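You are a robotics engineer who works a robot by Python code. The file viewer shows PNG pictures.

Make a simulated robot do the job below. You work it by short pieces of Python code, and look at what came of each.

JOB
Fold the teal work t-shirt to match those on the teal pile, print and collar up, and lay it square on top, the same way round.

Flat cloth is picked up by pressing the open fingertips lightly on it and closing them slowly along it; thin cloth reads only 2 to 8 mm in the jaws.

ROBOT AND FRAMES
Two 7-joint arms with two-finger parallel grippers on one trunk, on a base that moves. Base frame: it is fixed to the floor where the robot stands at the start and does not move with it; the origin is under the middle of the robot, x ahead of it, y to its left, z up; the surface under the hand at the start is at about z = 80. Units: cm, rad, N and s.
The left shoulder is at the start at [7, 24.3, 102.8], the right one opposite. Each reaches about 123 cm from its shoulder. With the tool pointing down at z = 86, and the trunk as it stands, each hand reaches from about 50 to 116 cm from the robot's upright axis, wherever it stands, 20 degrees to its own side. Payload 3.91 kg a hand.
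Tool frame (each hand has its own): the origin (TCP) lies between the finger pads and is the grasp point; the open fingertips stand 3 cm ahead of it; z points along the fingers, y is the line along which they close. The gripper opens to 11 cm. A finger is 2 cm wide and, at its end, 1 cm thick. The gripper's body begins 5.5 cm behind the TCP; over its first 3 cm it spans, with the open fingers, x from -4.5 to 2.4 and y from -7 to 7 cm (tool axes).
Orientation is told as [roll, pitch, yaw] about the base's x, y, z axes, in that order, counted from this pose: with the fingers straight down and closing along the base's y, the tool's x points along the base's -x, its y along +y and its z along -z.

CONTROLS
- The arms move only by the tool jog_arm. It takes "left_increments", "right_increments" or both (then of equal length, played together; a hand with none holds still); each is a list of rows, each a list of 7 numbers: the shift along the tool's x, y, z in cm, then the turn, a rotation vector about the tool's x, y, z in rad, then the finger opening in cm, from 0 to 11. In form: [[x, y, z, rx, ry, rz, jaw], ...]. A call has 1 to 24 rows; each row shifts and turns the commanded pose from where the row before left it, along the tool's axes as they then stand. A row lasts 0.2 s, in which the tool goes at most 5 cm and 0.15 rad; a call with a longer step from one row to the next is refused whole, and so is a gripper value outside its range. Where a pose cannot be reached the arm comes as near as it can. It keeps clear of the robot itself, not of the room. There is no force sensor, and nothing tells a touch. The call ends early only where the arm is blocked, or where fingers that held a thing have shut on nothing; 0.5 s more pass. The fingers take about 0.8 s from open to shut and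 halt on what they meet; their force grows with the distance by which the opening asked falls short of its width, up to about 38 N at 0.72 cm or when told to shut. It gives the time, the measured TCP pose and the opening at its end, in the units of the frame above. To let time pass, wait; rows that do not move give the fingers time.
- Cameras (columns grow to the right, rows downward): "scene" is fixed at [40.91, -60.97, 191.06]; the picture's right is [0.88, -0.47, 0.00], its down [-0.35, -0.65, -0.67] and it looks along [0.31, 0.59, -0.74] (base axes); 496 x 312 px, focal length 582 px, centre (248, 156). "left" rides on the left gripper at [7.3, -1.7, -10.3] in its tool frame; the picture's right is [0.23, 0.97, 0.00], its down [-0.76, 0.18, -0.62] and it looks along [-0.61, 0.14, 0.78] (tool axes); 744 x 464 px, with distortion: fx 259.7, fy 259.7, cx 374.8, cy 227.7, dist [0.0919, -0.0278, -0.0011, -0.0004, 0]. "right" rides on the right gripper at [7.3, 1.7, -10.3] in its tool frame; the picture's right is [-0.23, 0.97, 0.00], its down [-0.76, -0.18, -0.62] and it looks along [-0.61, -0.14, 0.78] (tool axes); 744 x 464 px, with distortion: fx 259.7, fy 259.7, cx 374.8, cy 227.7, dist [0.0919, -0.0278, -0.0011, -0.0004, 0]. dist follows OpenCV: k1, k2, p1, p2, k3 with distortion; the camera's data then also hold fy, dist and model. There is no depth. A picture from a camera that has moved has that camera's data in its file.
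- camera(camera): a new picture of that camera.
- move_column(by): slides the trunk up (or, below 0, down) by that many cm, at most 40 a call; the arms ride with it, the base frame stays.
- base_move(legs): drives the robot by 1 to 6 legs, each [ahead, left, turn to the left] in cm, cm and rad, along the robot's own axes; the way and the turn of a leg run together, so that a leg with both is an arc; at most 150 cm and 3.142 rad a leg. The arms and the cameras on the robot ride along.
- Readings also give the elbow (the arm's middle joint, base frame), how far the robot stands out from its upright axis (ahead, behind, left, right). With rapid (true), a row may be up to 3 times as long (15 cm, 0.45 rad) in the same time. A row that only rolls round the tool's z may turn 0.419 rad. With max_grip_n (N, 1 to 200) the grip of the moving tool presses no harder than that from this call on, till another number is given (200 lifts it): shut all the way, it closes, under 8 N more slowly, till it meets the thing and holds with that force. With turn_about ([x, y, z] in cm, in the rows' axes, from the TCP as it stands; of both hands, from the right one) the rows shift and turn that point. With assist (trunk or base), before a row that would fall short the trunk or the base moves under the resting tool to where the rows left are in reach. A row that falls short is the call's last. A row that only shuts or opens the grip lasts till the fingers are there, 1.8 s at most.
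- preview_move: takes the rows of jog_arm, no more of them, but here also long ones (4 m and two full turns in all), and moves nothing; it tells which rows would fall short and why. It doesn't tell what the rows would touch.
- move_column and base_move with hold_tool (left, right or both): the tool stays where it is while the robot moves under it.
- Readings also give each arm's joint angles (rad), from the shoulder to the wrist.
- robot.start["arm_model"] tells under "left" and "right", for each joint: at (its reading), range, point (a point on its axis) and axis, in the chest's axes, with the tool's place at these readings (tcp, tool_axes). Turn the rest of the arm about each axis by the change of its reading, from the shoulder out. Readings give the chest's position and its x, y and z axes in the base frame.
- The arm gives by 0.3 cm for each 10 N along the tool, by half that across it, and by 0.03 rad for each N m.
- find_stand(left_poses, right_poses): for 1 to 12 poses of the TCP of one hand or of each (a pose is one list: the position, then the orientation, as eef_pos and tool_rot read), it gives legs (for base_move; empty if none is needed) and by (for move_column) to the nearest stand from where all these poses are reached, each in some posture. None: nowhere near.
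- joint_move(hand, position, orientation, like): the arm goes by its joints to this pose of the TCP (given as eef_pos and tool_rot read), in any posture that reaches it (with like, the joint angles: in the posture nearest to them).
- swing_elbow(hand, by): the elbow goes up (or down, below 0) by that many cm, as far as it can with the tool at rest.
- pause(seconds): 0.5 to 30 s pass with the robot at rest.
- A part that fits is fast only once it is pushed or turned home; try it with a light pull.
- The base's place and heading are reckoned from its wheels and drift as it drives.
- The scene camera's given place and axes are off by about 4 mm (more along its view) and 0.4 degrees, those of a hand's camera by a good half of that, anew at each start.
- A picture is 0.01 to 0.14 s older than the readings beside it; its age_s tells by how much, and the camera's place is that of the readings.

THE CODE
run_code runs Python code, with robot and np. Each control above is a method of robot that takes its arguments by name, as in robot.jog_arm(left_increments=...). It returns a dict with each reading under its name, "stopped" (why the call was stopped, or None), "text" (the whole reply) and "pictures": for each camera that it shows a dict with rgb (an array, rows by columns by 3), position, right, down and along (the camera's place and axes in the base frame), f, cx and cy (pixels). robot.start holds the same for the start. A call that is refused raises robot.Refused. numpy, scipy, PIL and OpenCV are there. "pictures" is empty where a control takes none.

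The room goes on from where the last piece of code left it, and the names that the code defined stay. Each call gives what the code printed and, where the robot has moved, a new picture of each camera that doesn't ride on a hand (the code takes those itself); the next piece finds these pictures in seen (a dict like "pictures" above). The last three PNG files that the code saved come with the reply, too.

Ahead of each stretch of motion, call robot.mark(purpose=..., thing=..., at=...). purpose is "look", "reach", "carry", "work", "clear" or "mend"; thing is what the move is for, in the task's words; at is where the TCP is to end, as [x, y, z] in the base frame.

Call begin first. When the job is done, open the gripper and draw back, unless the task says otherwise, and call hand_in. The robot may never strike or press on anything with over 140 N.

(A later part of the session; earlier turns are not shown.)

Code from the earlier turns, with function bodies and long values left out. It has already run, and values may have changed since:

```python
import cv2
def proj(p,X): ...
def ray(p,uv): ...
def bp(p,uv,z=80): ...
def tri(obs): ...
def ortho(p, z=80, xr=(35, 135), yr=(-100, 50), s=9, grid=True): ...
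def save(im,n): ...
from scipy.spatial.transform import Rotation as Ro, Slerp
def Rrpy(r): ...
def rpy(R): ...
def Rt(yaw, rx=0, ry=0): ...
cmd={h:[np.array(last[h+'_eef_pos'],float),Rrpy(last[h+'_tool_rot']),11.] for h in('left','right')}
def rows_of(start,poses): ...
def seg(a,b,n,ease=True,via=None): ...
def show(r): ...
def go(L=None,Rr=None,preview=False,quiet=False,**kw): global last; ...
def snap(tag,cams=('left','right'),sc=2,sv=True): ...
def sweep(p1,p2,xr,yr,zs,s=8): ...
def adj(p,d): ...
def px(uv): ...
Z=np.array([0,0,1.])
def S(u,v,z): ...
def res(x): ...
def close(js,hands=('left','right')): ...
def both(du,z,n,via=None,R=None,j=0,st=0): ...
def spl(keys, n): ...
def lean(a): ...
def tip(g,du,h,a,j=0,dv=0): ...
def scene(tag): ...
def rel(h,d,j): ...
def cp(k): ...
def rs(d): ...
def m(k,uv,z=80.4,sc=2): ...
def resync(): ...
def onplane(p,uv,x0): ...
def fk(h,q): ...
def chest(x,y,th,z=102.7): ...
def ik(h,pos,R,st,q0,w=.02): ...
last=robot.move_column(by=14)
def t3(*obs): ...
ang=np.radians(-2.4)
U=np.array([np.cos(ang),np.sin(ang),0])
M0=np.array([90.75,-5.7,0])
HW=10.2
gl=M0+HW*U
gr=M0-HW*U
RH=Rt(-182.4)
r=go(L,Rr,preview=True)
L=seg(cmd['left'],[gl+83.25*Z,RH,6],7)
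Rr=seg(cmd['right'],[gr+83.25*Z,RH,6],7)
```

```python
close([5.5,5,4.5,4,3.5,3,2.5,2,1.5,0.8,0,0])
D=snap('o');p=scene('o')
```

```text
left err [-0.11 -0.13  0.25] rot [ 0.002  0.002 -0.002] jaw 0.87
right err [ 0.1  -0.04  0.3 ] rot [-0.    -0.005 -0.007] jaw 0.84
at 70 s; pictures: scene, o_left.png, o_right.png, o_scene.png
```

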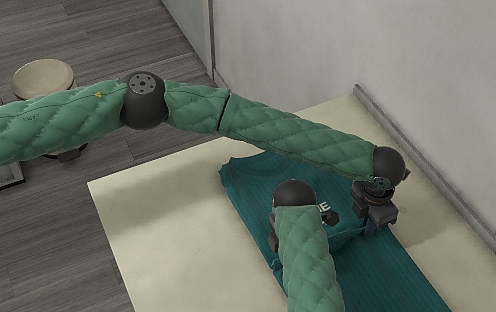

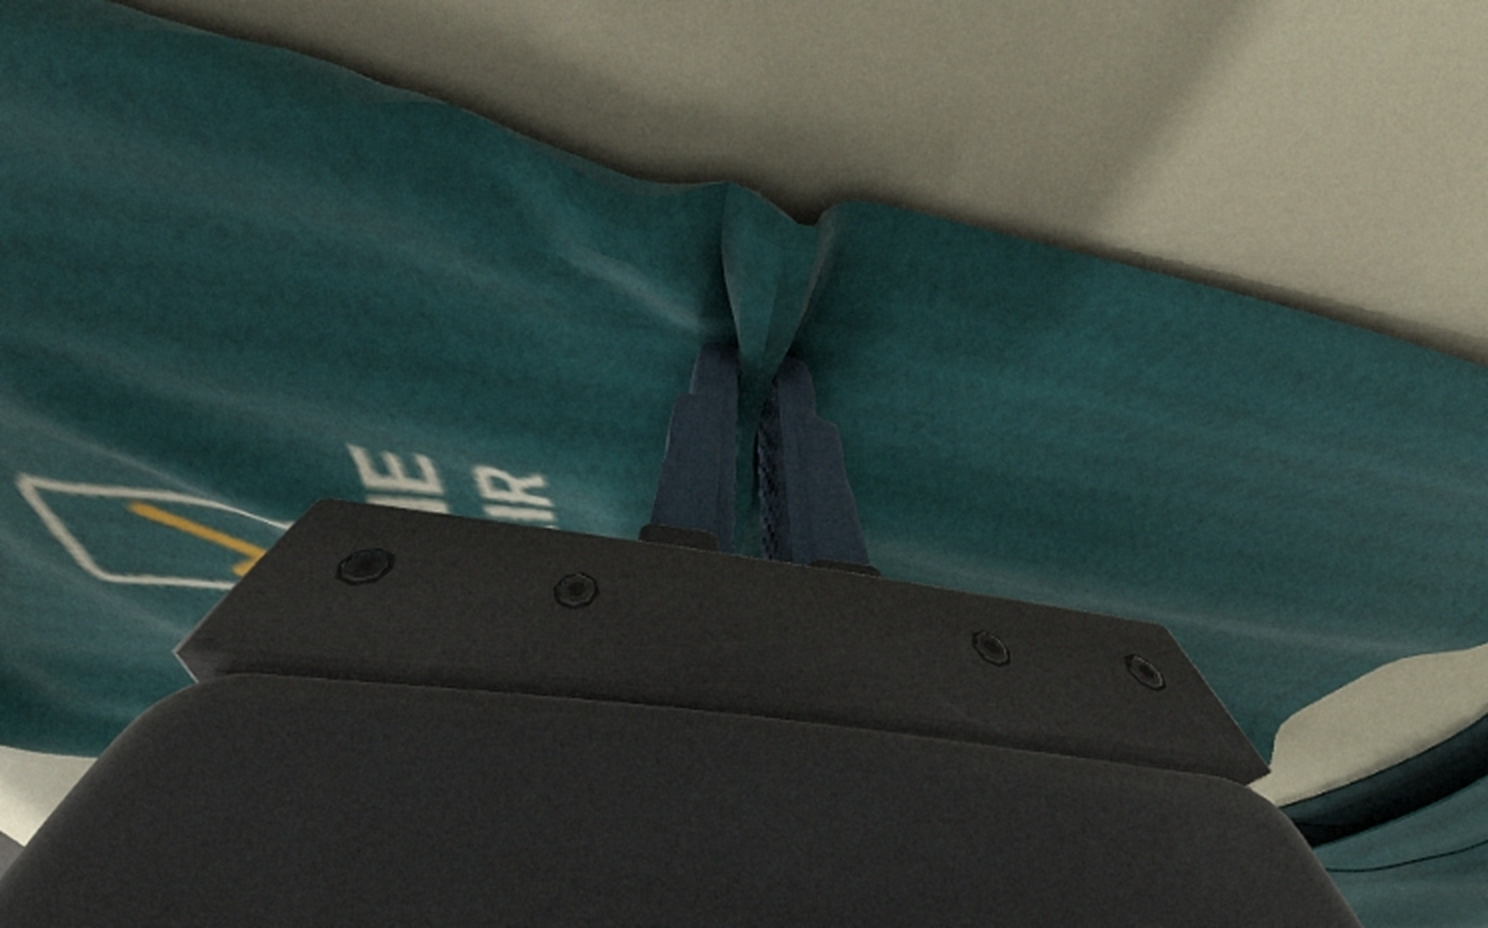

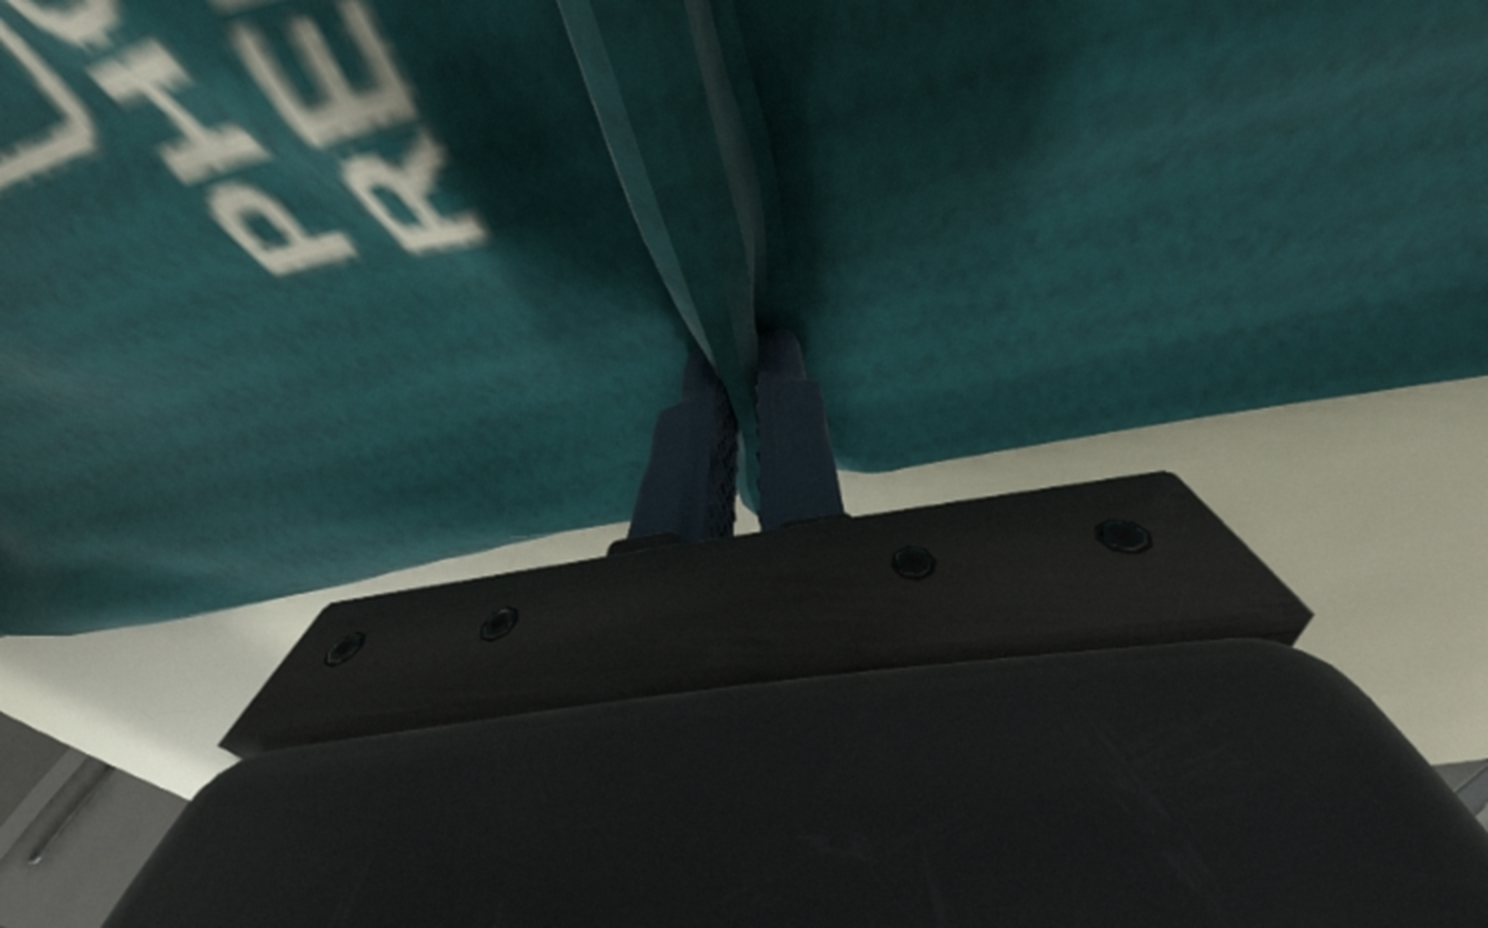

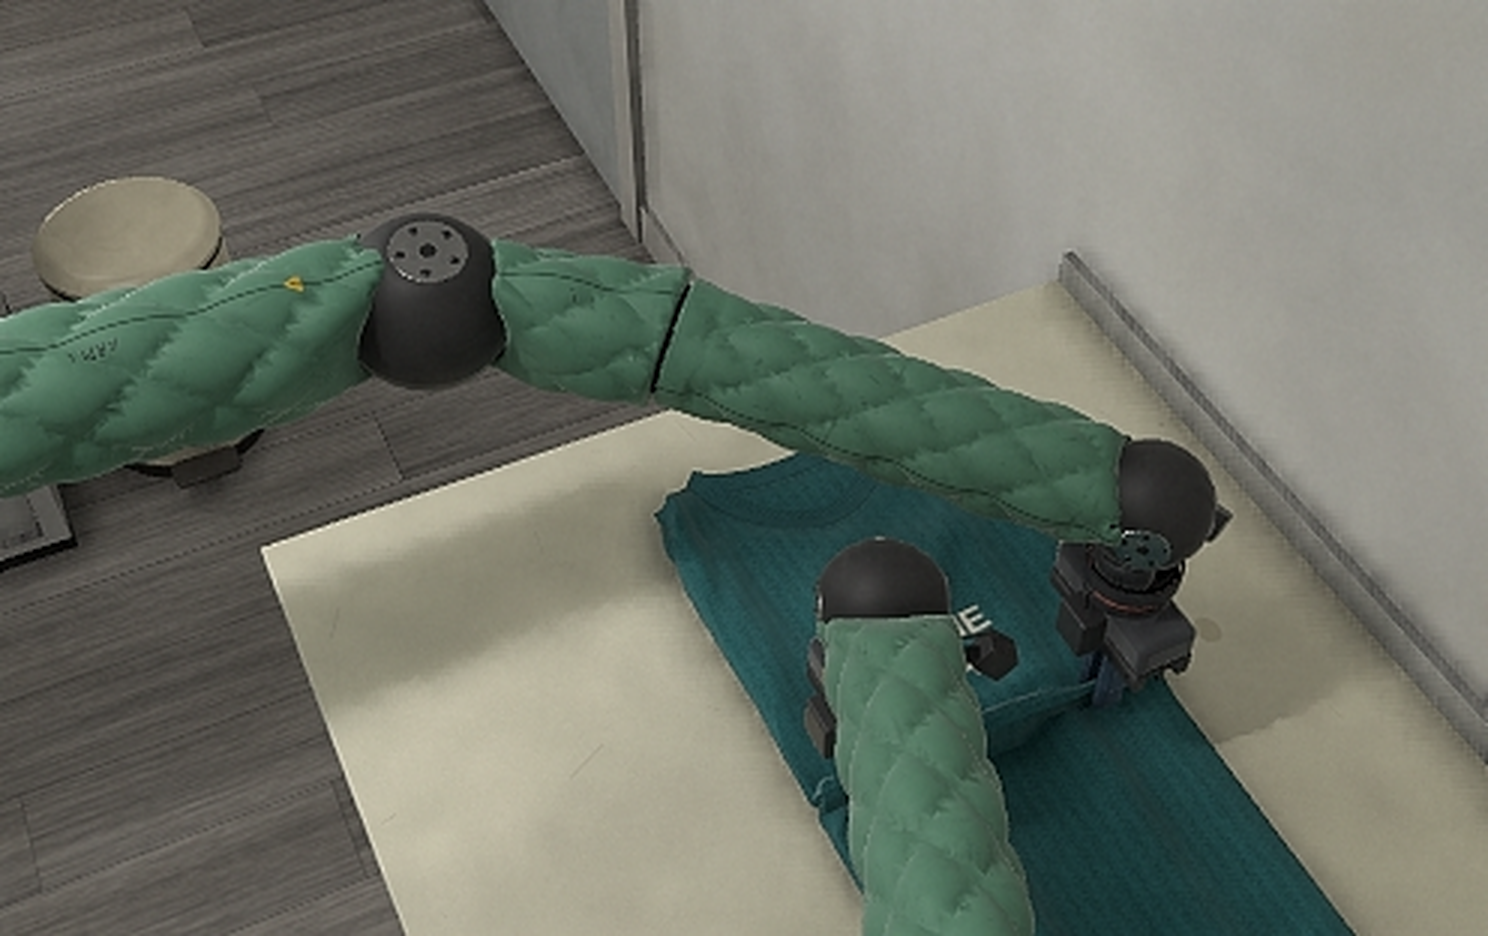

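```python
def pair(c,z,a=-2.4,ln=0,j=0):
    # c: middle between the fingertips (x,y); z: fingertip height; ln>0: fingers point to +V
    u=np.array([np.cos(np.radians(a)),np.sin(np.radians(a)),0]);R=Ro.from_rotvec(u*np.radians(ln)).as_matrix()@Rt(a-180)
    t=np.array([c[0],c[1],z],float)-3*R[:,2]
    return [t+HW*u,R,j],[t-HW*u,R,j]
def path(ks,n):
    ps=[pair(*k) for k in ks]
    return spl([cmd['left']]+[p[0] for p in ps],n),spl([cmd['right']]+[p[1] for p in ps],n)
L,Rr=path([((90.8,-4.2),92),((90.5,-3.2),106),((88.5,-5),119.5)],22)
r=go(L,Rr,preview=True)
if 'every row' in r['text']:
    robot.mark(purpose='work',thing='teal t-shirt, fold in half',at=list(L[-1][0]))
    go(L,Rr)
    D=snap('p');p=scene('p')
```

```text
every row is in reach
  stopped None
  time 75.1
  left_eef_pos [98.52, -5.43, 122.52]
  left_tool_rot [-0.003, -0.002, 3.098]
  left_gripper_width 0.84
  left_joint angles [1.89, 0.094, -1.665, 0.838, 1.841, -1.73, -2.435]
  left_elbow [58.6, 25.6, 133.6]
  right_eef_pos [78.2, -4.56, 122.58]
  right_tool_rot [0.002, 0.005, 3.093]
  right_gripper_width 0.84
  right_joint angles [1.965, 0.513, -1.625, 1.634, -1.236, 1.684, 1.178]
  right_elbow [52.2, -47.6, 135.5]
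  left joints allow a turn about the tool's z of [0.524, -5.585]
  right joints allow a turn about the tool's z of [1.92, -4.189]
  trunk travel left (down, up) [-61.3, 32.7]
  robot x, y, heading [0.19, 0.03, 0.002]
  stands out [109.0, 27.0, 34.0, 56.0]
  chest position [1.39, -0.16, 116.8]
left err [-0.17 -0.    0.02] rot [ 0.003  0.002 -0.002] jaw 0.84
right err [-0.11  0.01  0.08] rot [-0.002 -0.005 -0.007] jaw 0.84
at 76 s; pictures: scene, p_left.png, p_right.png, p_scene.png
```

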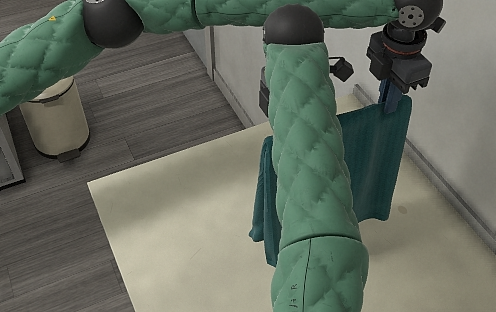

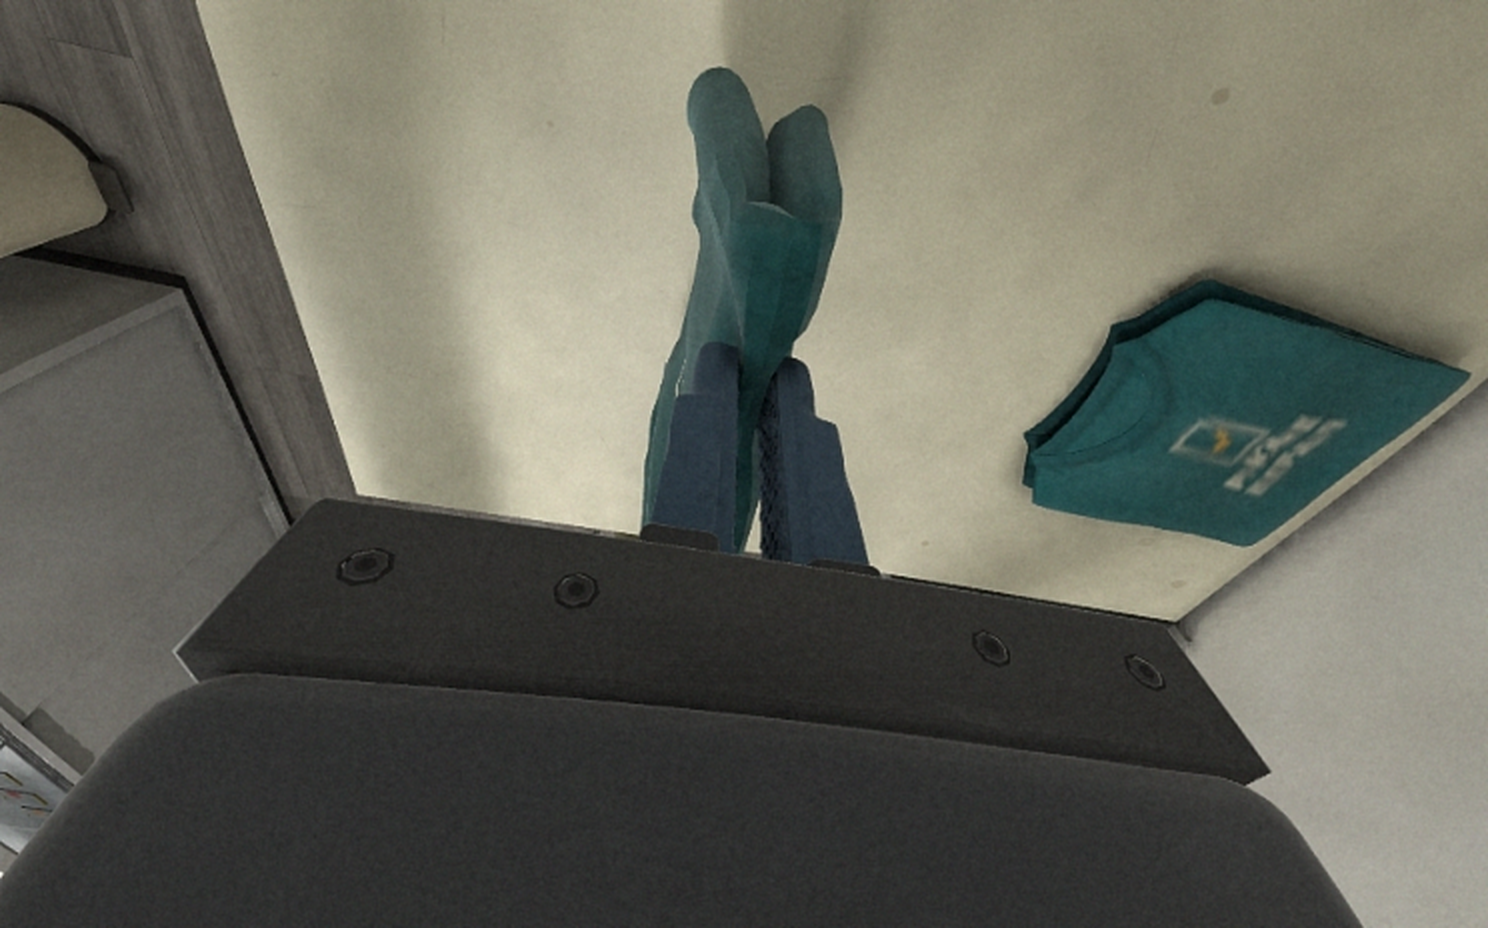

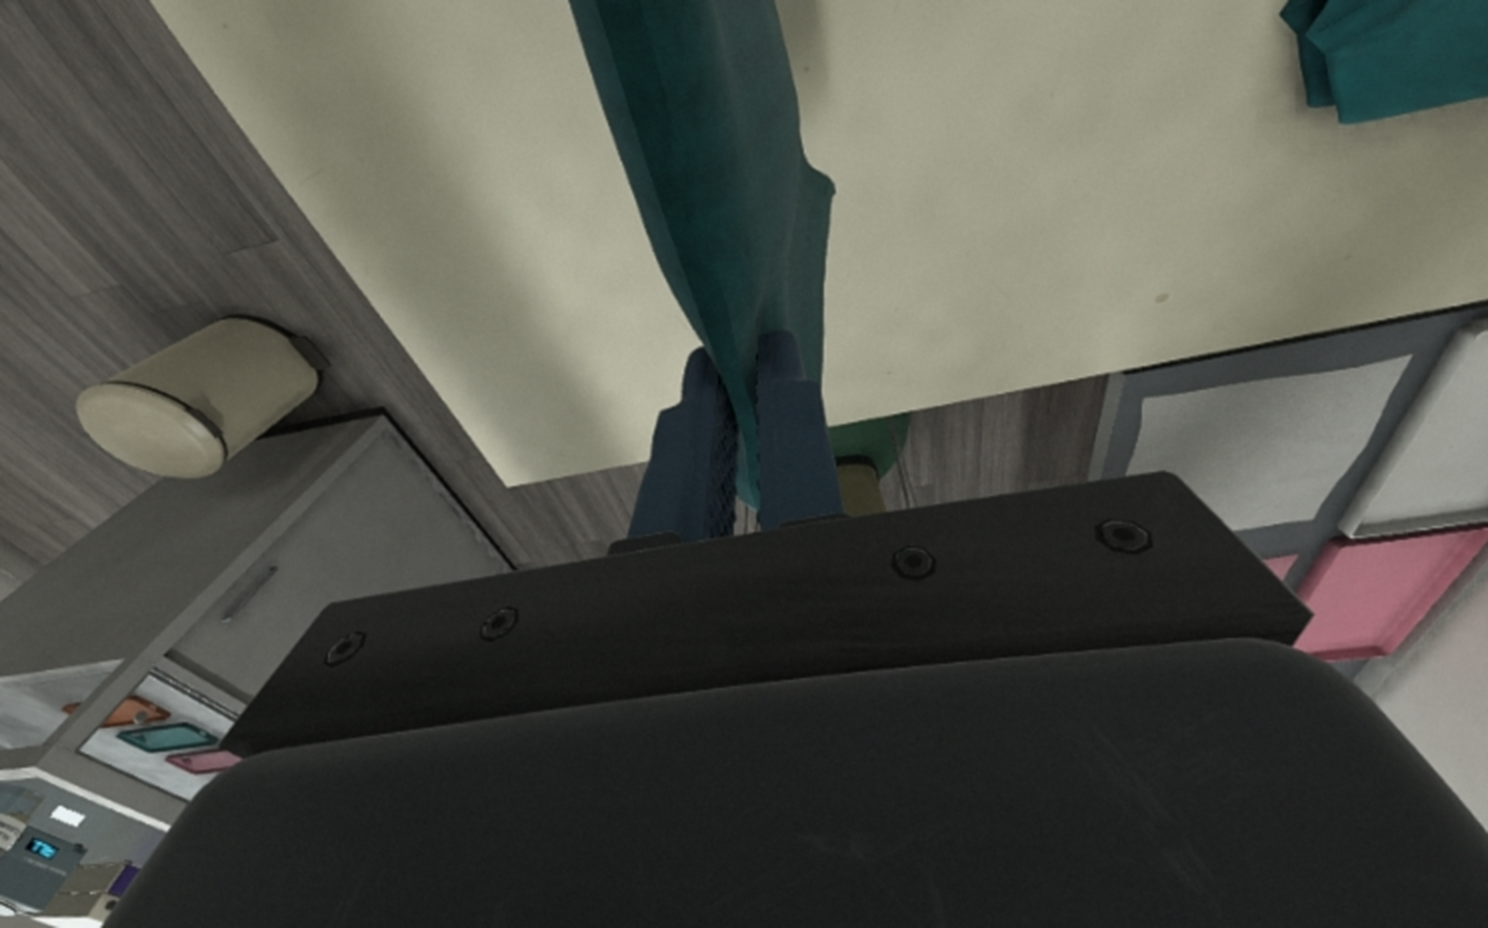

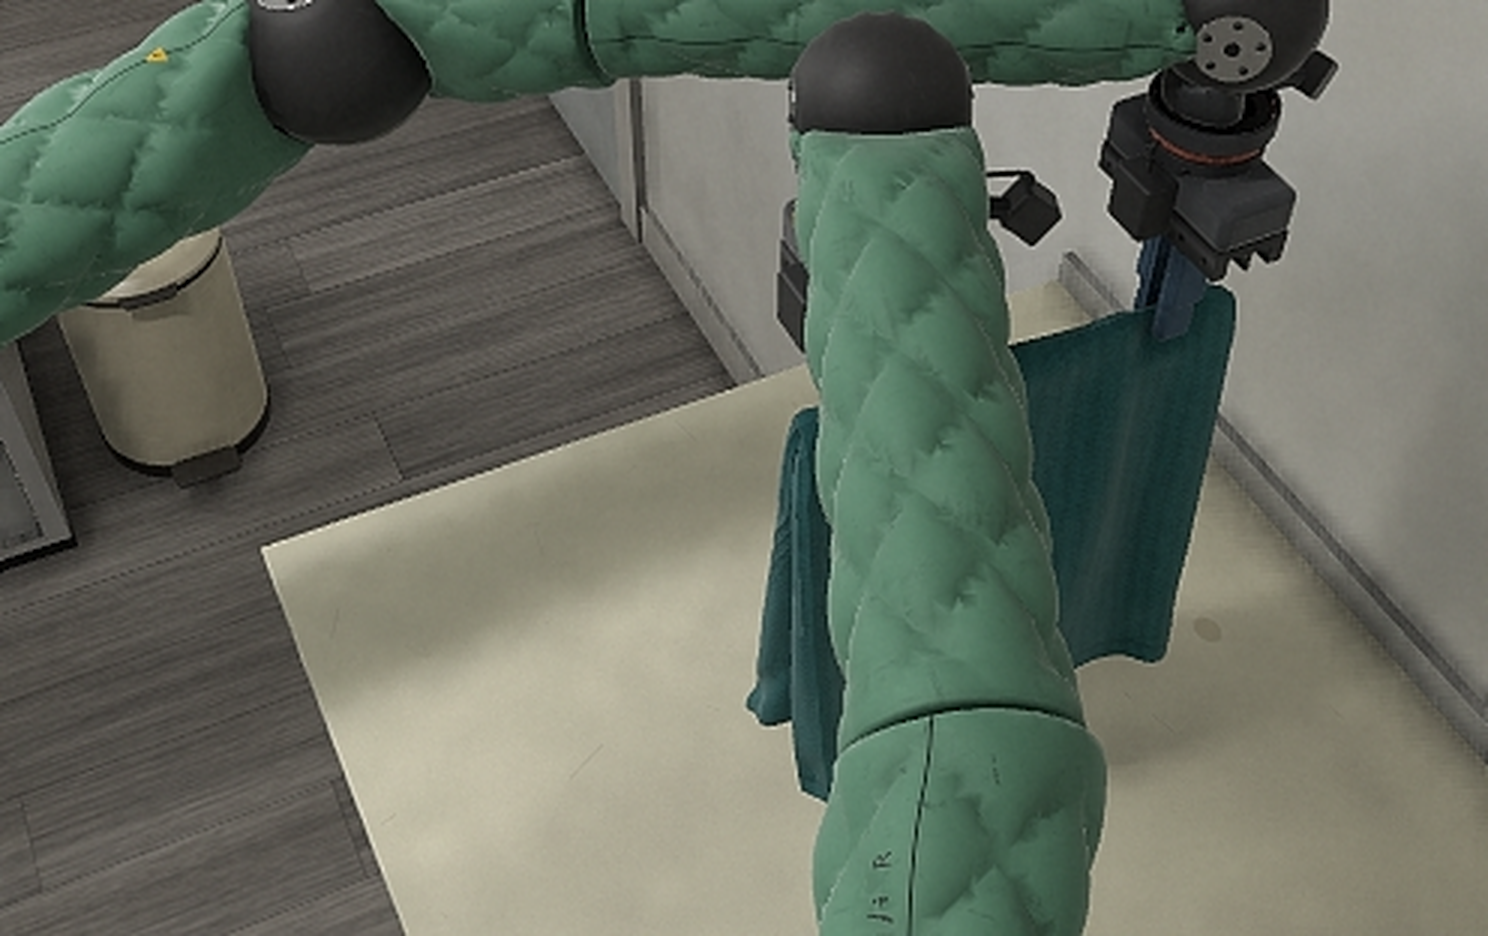

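```python
print('hem far',t3(('pleft',(812,106)),('pscene',(1165,655))),'hem near',t3(('pright',(835,187)),('pscene',(803,791))))
print('pile fold corners',t3(('pleft',(1468,374)),('aright',(914,481)),('right',(118,470))),t3(('pleft',(1248,546)),('aright',(696,502))))
print('pile shoulders',t3(('pleft',(1212,298)),('aright',(939,194)),('gright',(1093,398))),t3(('pleft',(1034,503)),('aright',(613,245)),('pright',(1340,122))))
print('table right edge',[m('pleft',uv,80) for uv in[(1176,622),(1330,492),(1480,379)]])
print('table front edge',[m('pright',uv,80) for uv in[(507,487),(900,413),(1125,371)]],'counter',[m('pright',uv,80) for uv in[(1124,376),(1105,475)]])
print('cabinet foot',m('pright',(385,410),0),m('pright',(515,568),0))
def arc(dx,dy,th):
    A=np.array([[np.sin(th),-(1-np.cos(th))],[1-np.cos(th),np.sin(th)]])/th;return np.linalg.solve(A,[dx,dy])
for (bx,by,bt,hy) in[(13,0,-58,-26)]:
    th=np.radians(bt);a,l=arc(bx,by,th);print('leg',a,l,th)
    hold=pair((80.6,hy),119.5,-4.4)
    lay=[pair((80.3,-42),117,-4.4),pair((79.2,-60),100,-4.4),pair((78,-78),85.5,-4.4)]
    for i,h in enumerate(('left','right')):
        q=np.array(last[h+'_joint angles'])
        for f in(1e-3,.33,.66,1):
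            t=th*f;xy=np.array([[np.sin(t),-(1-np.cos(t))],[1-np.cos(t),np.sin(t)]])/th@[a,l]
            q,e,el=ik(h,hold[i][0],hold[i][1],(xy[0],xy[1],t,116.7),q);print(' ',h,f,np.round(q,2),round(e,2),np.round(el))
        for k in lay:
            q,e,el=ik(h,k[i][0],k[i][1],(bx,by,th,116.7),q);print(' ',h,'lay',np.round(q,2),round(e,2),np.round(el))
```

```text
hem far (array([102.45,  -9.41,  88.1 ]), np.float64(0.2)) hem near (array([74.17, -9.17, 90.29]), np.float64(1.38))
pile fold corners (array([ 90.86, -80.62,  83.82]), np.float64(0.33)) (array([ 64.97, -77.68,  84.55]), np.float64(0.3))
pile shoulders (array([ 93.67, -50.16,  83.67]), np.float64(0.23)) (array([ 66.83, -47.76,  84.2 ]), np.float64(0.16))
table right edge [array([ 42.6 , -86.88,  80.  ]), array([ 71.89, -86.46,  80.  ]), array([ 89.19, -88.37,  80.  ])]
table front edge [array([48.78, 37.59, 80.  ]), array([ 46.49, -14.35,  80.  ]), array([ 45.27, -38.47,  80.  ])] counter [array([ 44.61, -38.46,  80.  ]), array([ 29.56, -38.35,  80.  ])]
cabinet foot [ 30.12 120.82   0.  ] [-43.75 123.61   0.  ]
leg 11.870438093647612 6.5798912800186224 -1.0122909661567112
  left 0.001 [ 1.86 -0.23 -1.65  0.62  1.87 -1.73 -2.35] 0.0 [ 56.   8. 132.]
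  left 0.33 [ 1.9   0.31 -1.69  1.18  1.88 -1.69 -2.01] 0.0 [ 70.  18. 134.]
  left 0.66 [ 1.97  0.79 -1.73  1.56  1.86 -1.72 -1.78] 0.0 [ 81.  21. 133.]
  left 1 [ 2.08  1.3  -1.71  1.87  1.82 -1.88 -1.61] 0.0 [ 89.  21. 126.]
  left lay [ 1.97  1.03 -1.73  1.65  1.8  -1.75 -1.58] 0.0 [ 90.   6. 129.]
  left lay [ 1.74  0.73 -1.78  1.35  1.72 -1.52 -1.6 ] 0.0 [ 88. -11. 124.]
  left lay [ 1.52  0.31 -1.78  0.7   1.72 -1.41 -1.82] 0.0 [ 76. -31. 115.]
  right 0.001 [ 1.97  0.89 -1.64  1.86 -1.24  1.74  1.06] 0.0 [ 40. -64. 132.]
  right 0.33 [ 1.93  0.54 -1.59  1.76 -1.22  1.68  0.97] 0.0 [ 37. -62. 135.]
  right 0.66 [ 1.92  0.21 -1.54  1.66 -1.2   1.64  0.88] 0.0 [ 34. -59. 136.]
  right 1 [ 1.94 -0.11 -1.47  1.58 -1.18  1.62  0.79] 0.0 [ 30. -55. 138.]
  right lay [ 1.88  0.04 -1.53  1.52 -1.25  1.64  0.56] 0.0 [ 25. -61. 134.]
  right lay [ 1.7   0.17 -1.68  1.42 -1.41  1.51  0.3 ] 0.0 [ 20. -67. 124.]
  right lay [ 1.54  0.18 -1.75  1.08 -1.49  1.4  -0.05] 0.0 [ 19. -68. 116.]
at 76 s; pictures: none, as the robot has not moved
```

```python
L,Rr=path([((80.8,-23),119.5,-4.4)],12)
r=go(L,Rr,preview=True)
if 'every row' in r['text']:
    robot.mark(purpose='carry',thing='teal t-shirt onto the teal pile',at=[88.2,-78.5,88.5])
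    r=go(L,Rr,quiet=True)
    if not r['stopped']:
        snap('q',sv=False)
        last=robot.base_move(legs=[[11.87,6.58,-1.012]],hold_tool='both');print(last['text'])
        D=snap('r');p=scene('r')
```

```text
every row is in reach
left err [-0.27 -0.1  -0.02] rot [ 0.002 -0.    -0.002] jaw 0.84
right err [-0.14  0.02  0.04] rot [-0.002 -0.003 -0.005] jaw 0.84
time: 87.2
left_eef_pos: [91.13, -23.32, 122.46]
left_tool_rot: [0.002, -0.004, 3.072]
left_gripper_width: 0.84
left_joint angles: [2.133, 1.358, -1.703, 1.929, 1.829, -1.913, -1.599]
left_elbow: [88.4, 23.9, 124.5]
right_eef_pos: [70.92, -21.8, 122.54]
right_tool_rot: [0.003, 0.004, 3.072]
right_gripper_width: 0.84
right_joint angles: [1.977, -0.138, -1.44, 1.614, -1.18, 1.614, 0.853]
right_elbow: [31.8, -54.0, 138.3]
trunk travel left (down, up): [-61.4, 32.6]
robot x, y, heading: [13.04, 0.07, -1.008]
stands out: [68.0, 27.0, 86.0, 31.0]
chest position: [14.33, -0.47, 116.82]
chest axes: [[0.5354, -0.8446, -0.0077], [0.8446, 0.5354, -0.0066], [0.0097, -0.003, 0.9999]]
at 88 s; pictures: scene, r_left.png, r_right.png, r_scene.png
```

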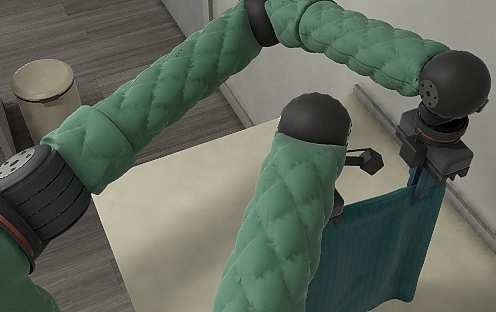

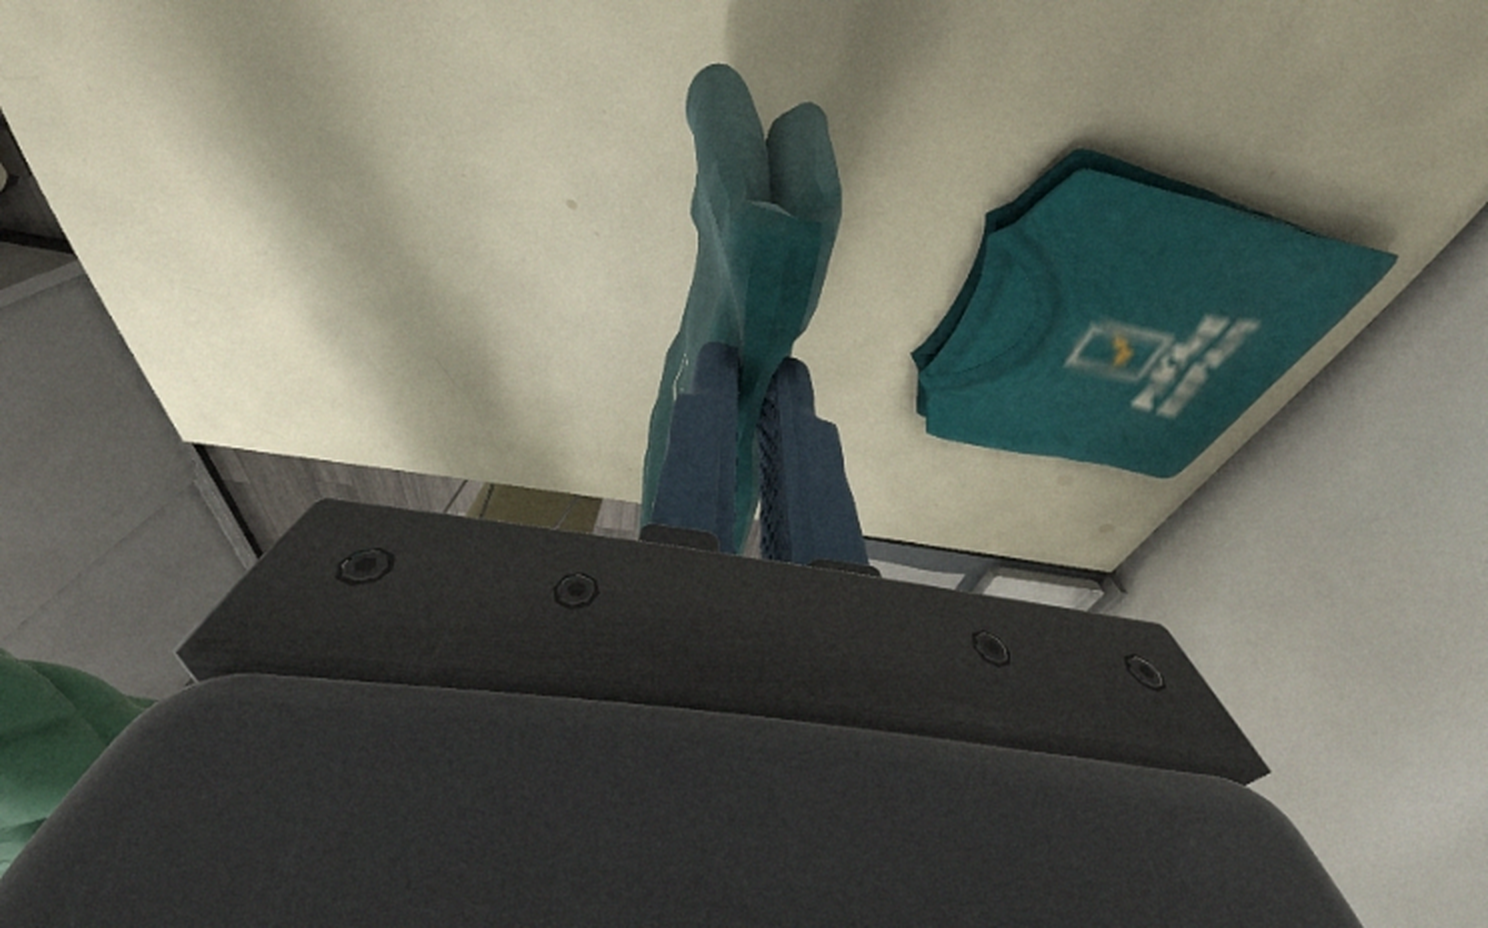

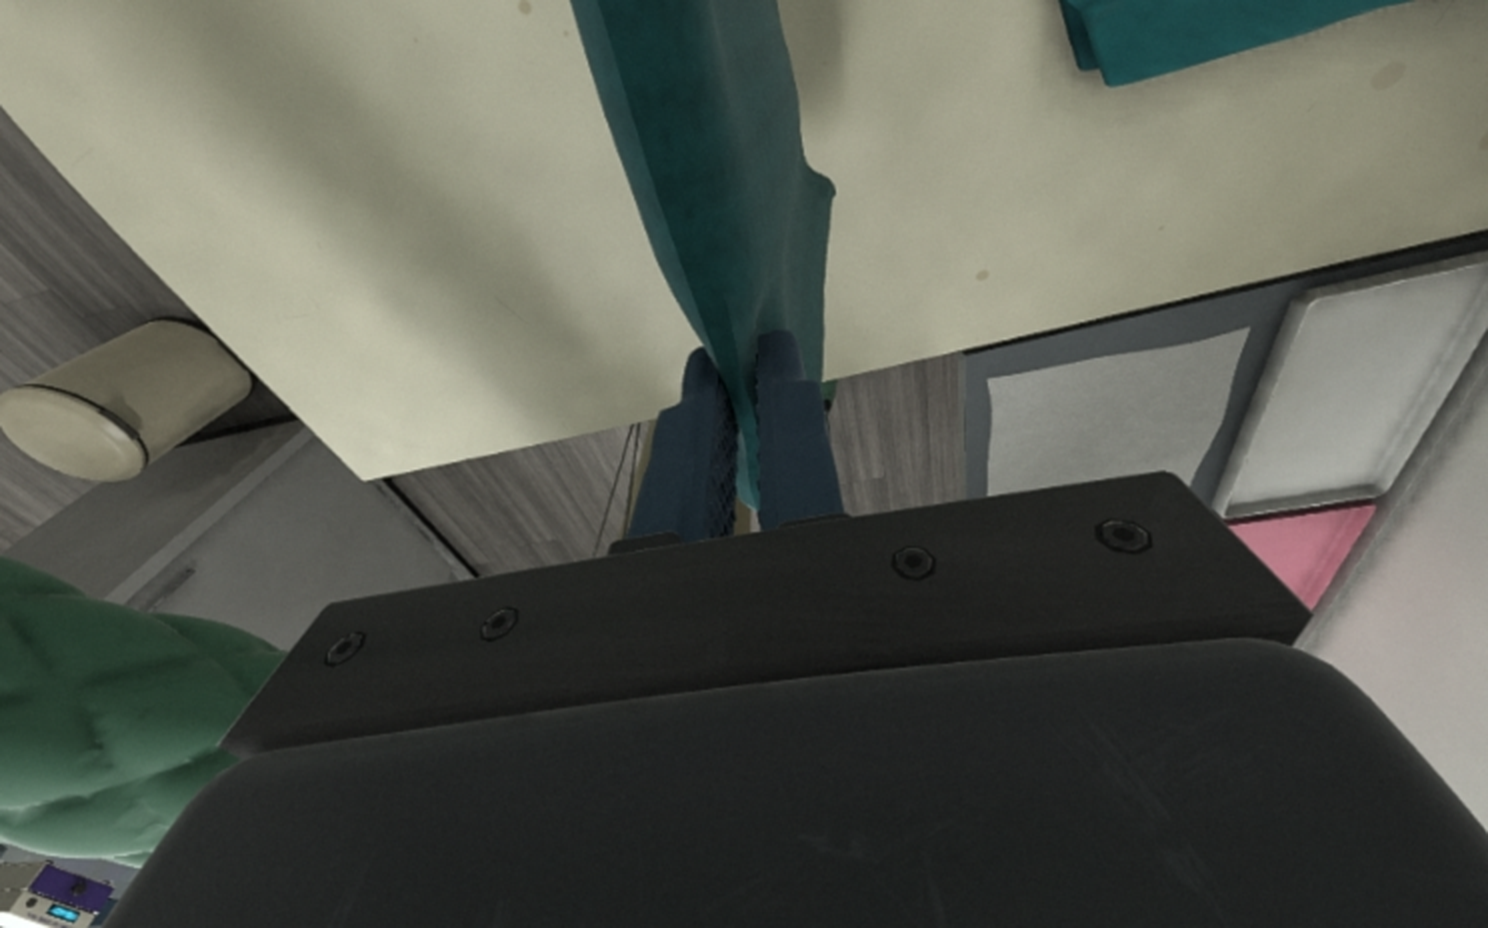

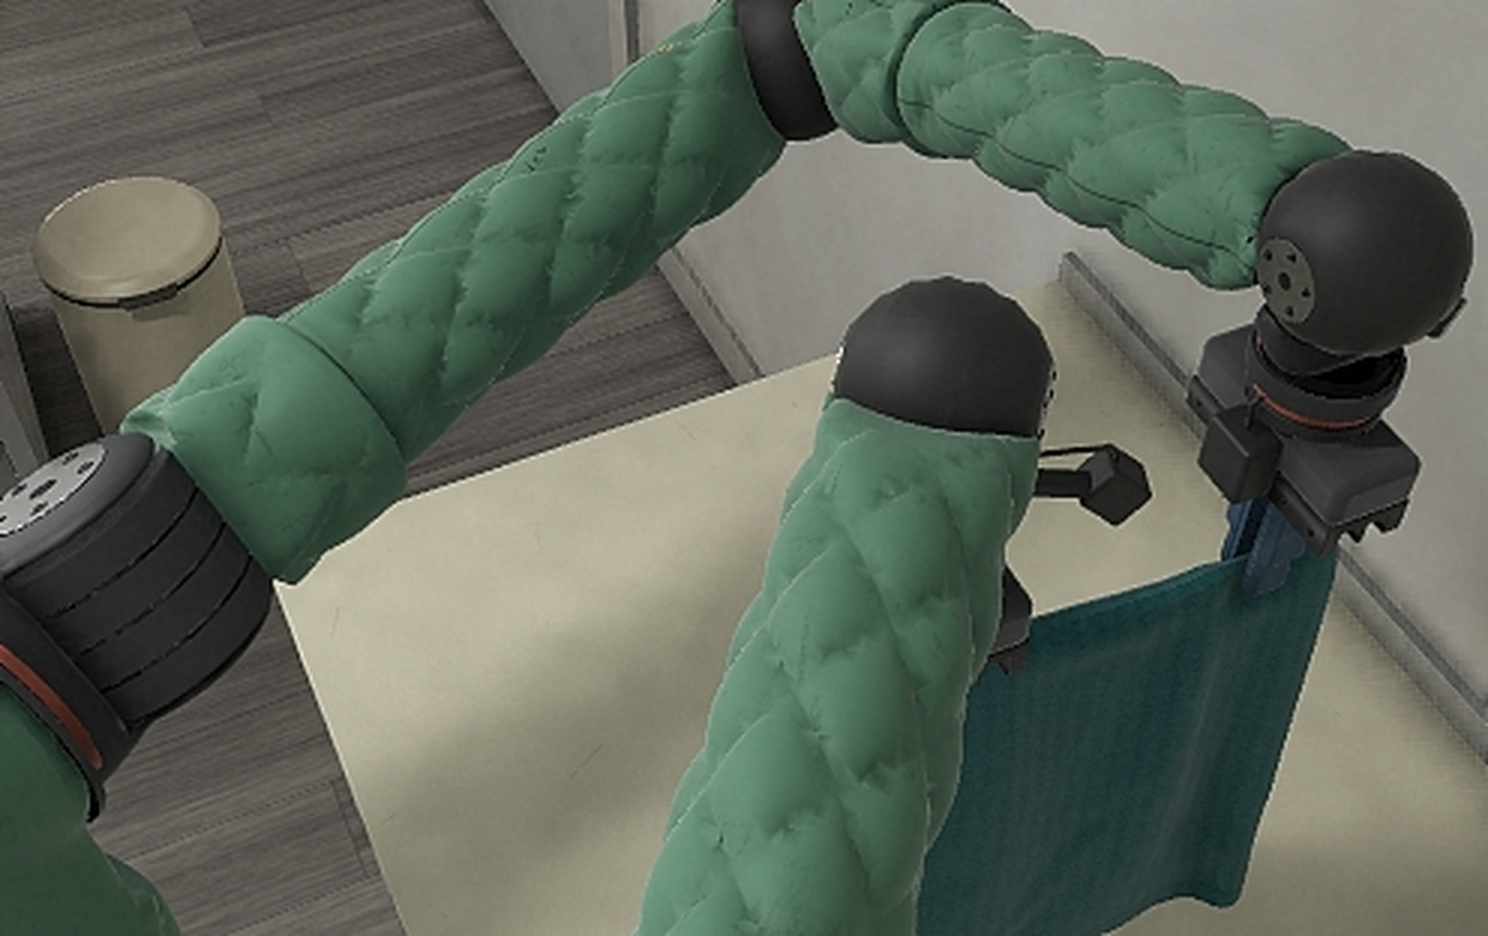

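```python
resync()
for h in cmd: cmd[h][1]=Rrpy(last[h+'_tool_rot'])
zs=np.arange(81,87,.05)
print('print height',sweep(cp('pleft'),cp('aright'),(73,85),(-75,-57),zs),sweep(cp('qleft'),cp('aright'),(73,85),(-75,-57),zs),sweep(cp('qleft'),cp('right'),(76,85),(-69,-57),zs))
def shift(k1,k2,z,xr,yr,s=10):
    a=ortho(cp(k1),z,xr,yr,s,False).astype(np.float32).mean(-1);b=ortho(cp(k2),z,xr,yr,s,False).astype(np.float32).mean(-1)
    W=np.eye(2,3,dtype=np.float32);cc,W=cv2.findTransformECC(a,b,W,cv2.MOTION_EUCLIDEAN,(3,200,1e-6),None,5)
    c=np.array([a.shape[1]/2,a.shape[0]/2,1]);d=W@c-c[:2];return round(cc,3),'dx',round(-d[1]/s,2),'dy',round(-d[0]/s,2),'deg',round(float(np.degrees(np.arctan2(W[1,0],W[0,0]))),2)
print('drift',shift('qleft','rleft',83.5,(60,96),(-83,-42)))
print('near shoulder',t3(('rleft',(927,433)),('rright',(1109,86))),'spot',m('rright',(982,275),80),m('pright',(1162,298),80),m('gright',(410,391),80))
print('table right edge',[m('rleft',uv,80) for uv in[(1113,571),(1300,391),(1486,205)]])
for k in('qleft','rleft'): save(ortho(cp(k),83.5,(55,105),(-94,-36),16),k+'_o.png')
```

```text
print height (np.float64(83.65), np.float64(0.906)) (np.float64(84.2), np.float64(0.978)) (np.float64(83.95), np.float64(0.928))
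drift (0.993, 'dx', np.float64(-0.2), 'dy', np.float64(-0.23), 'deg', 0.25)
near shoulder (array([ 66.52, -48.03,  84.33]), np.float64(0.06)) spot [ 53.1  -40.57  80.  ] [ 53.24 -40.57  80.  ] [ 53.1  -40.42  80.  ]
table right edge [array([ 42.82, -87.1 ,  80.  ]), array([ 75.25, -88.74,  80.  ]), array([ 95.08, -89.82,  80.  ])]
at 88 s; pictures: qleft_o.png, rleft_o.png
```

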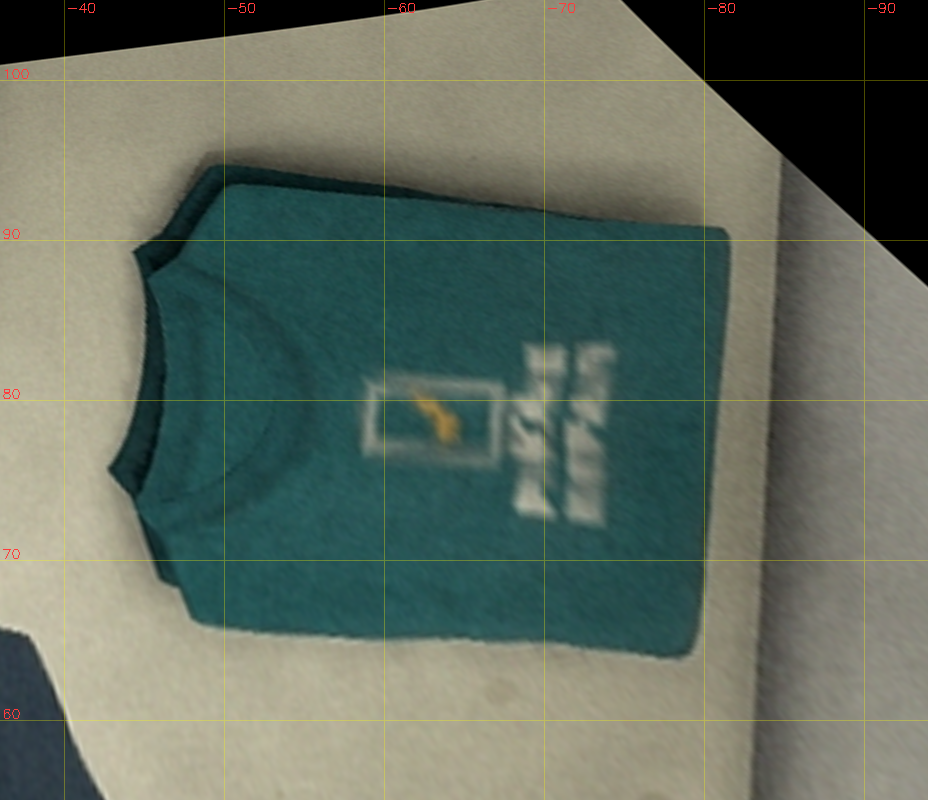

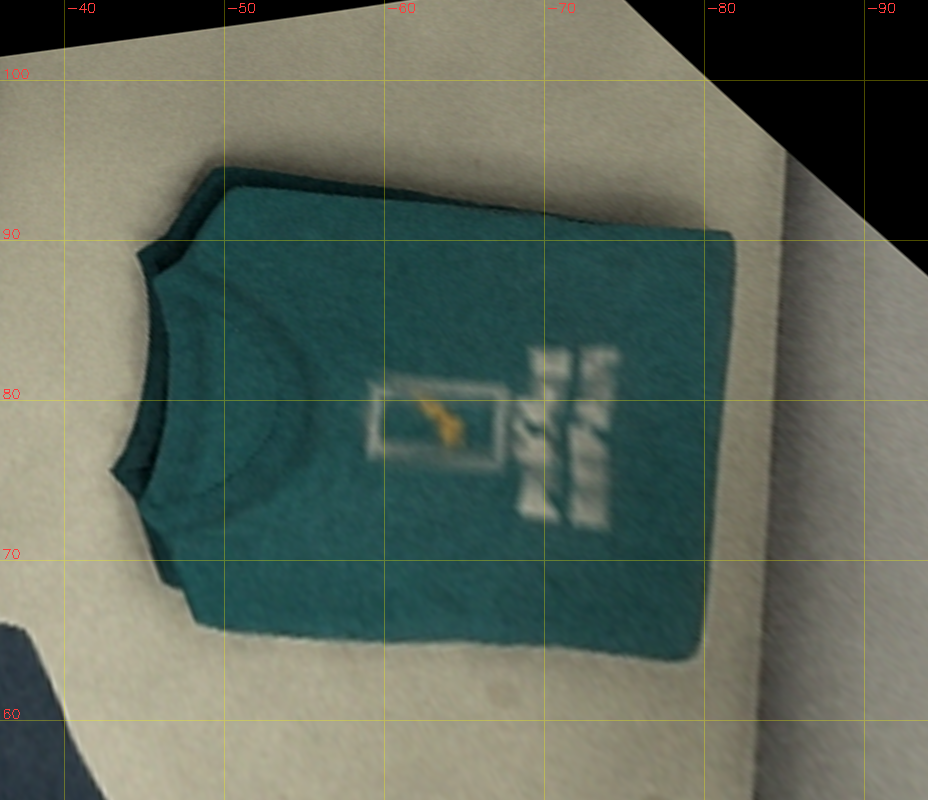

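```python
AP=-4.6
def cx(y): return 77.4+(y+78.4)*np.tan(np.radians(-AP))
K=[((cx(-36),-36),118,AP),((cx(-44.2),-44.2),115,AP),((cx(-54.5),-54.5),110.3,AP),((cx(-64.5),-64.5),103.2,AP)]
K2=[((cx(-73),-73),94.6,AP),((cx(-77.2),-77.2),88.8,AP),((cx(-78.4),-78.4),86.4,AP)]
La,Ra=path(K+K2,24);r0=go(La,Ra,preview=True)
L,Rr=path(K,22)
if 'every row' in r0['text']:
    go(L,Rr)
    D=snap('s')
```

```text
every row is in reach
  stopped None
  time 93.5
  left_eef_pos [88.45, -65.62, 106.07]
  left_tool_rot [0.002, 0.002, 3.061]
  left_gripper_width 0.84
  left_joint angles [1.794, 0.651, -1.768, 1.288, 1.745, -1.553, -1.597]
  left_elbow [86.4, -14.4, 126.1]
  right_eef_pos [68.08, -64.0, 106.2]
  right_tool_rot [0.002, 0.003, 3.063]
  right_gripper_width 0.84
  right_joint angles [1.735, 0.234, -1.625, 1.426, -1.422, 1.569, 0.262]
  right_elbow [17.2, -68.3, 125.4]
  left joints allow a turn about the tool's z of [1.396, -4.712]
  right joints allow a turn about the tool's z of [2.793, -3.142]
  trunk travel left (down, up) [-61.4, 32.6]
  robot x, y, heading [13.04, 0.07, -1.008]
  stands out [102.0, 27.0, 64.0, 41.0]
  chest position [14.17, -1.17, 116.72]
left err [-0.24 -0.3  -0.13] rot [-0.002 -0.002 -0.   ] jaw 0.84
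right err [-0.27 -0.32  0.  ] rot [-0.002 -0.003  0.002] jaw 0.84
at 94 s; pictures: scene, s_left.png, s_right.png
```

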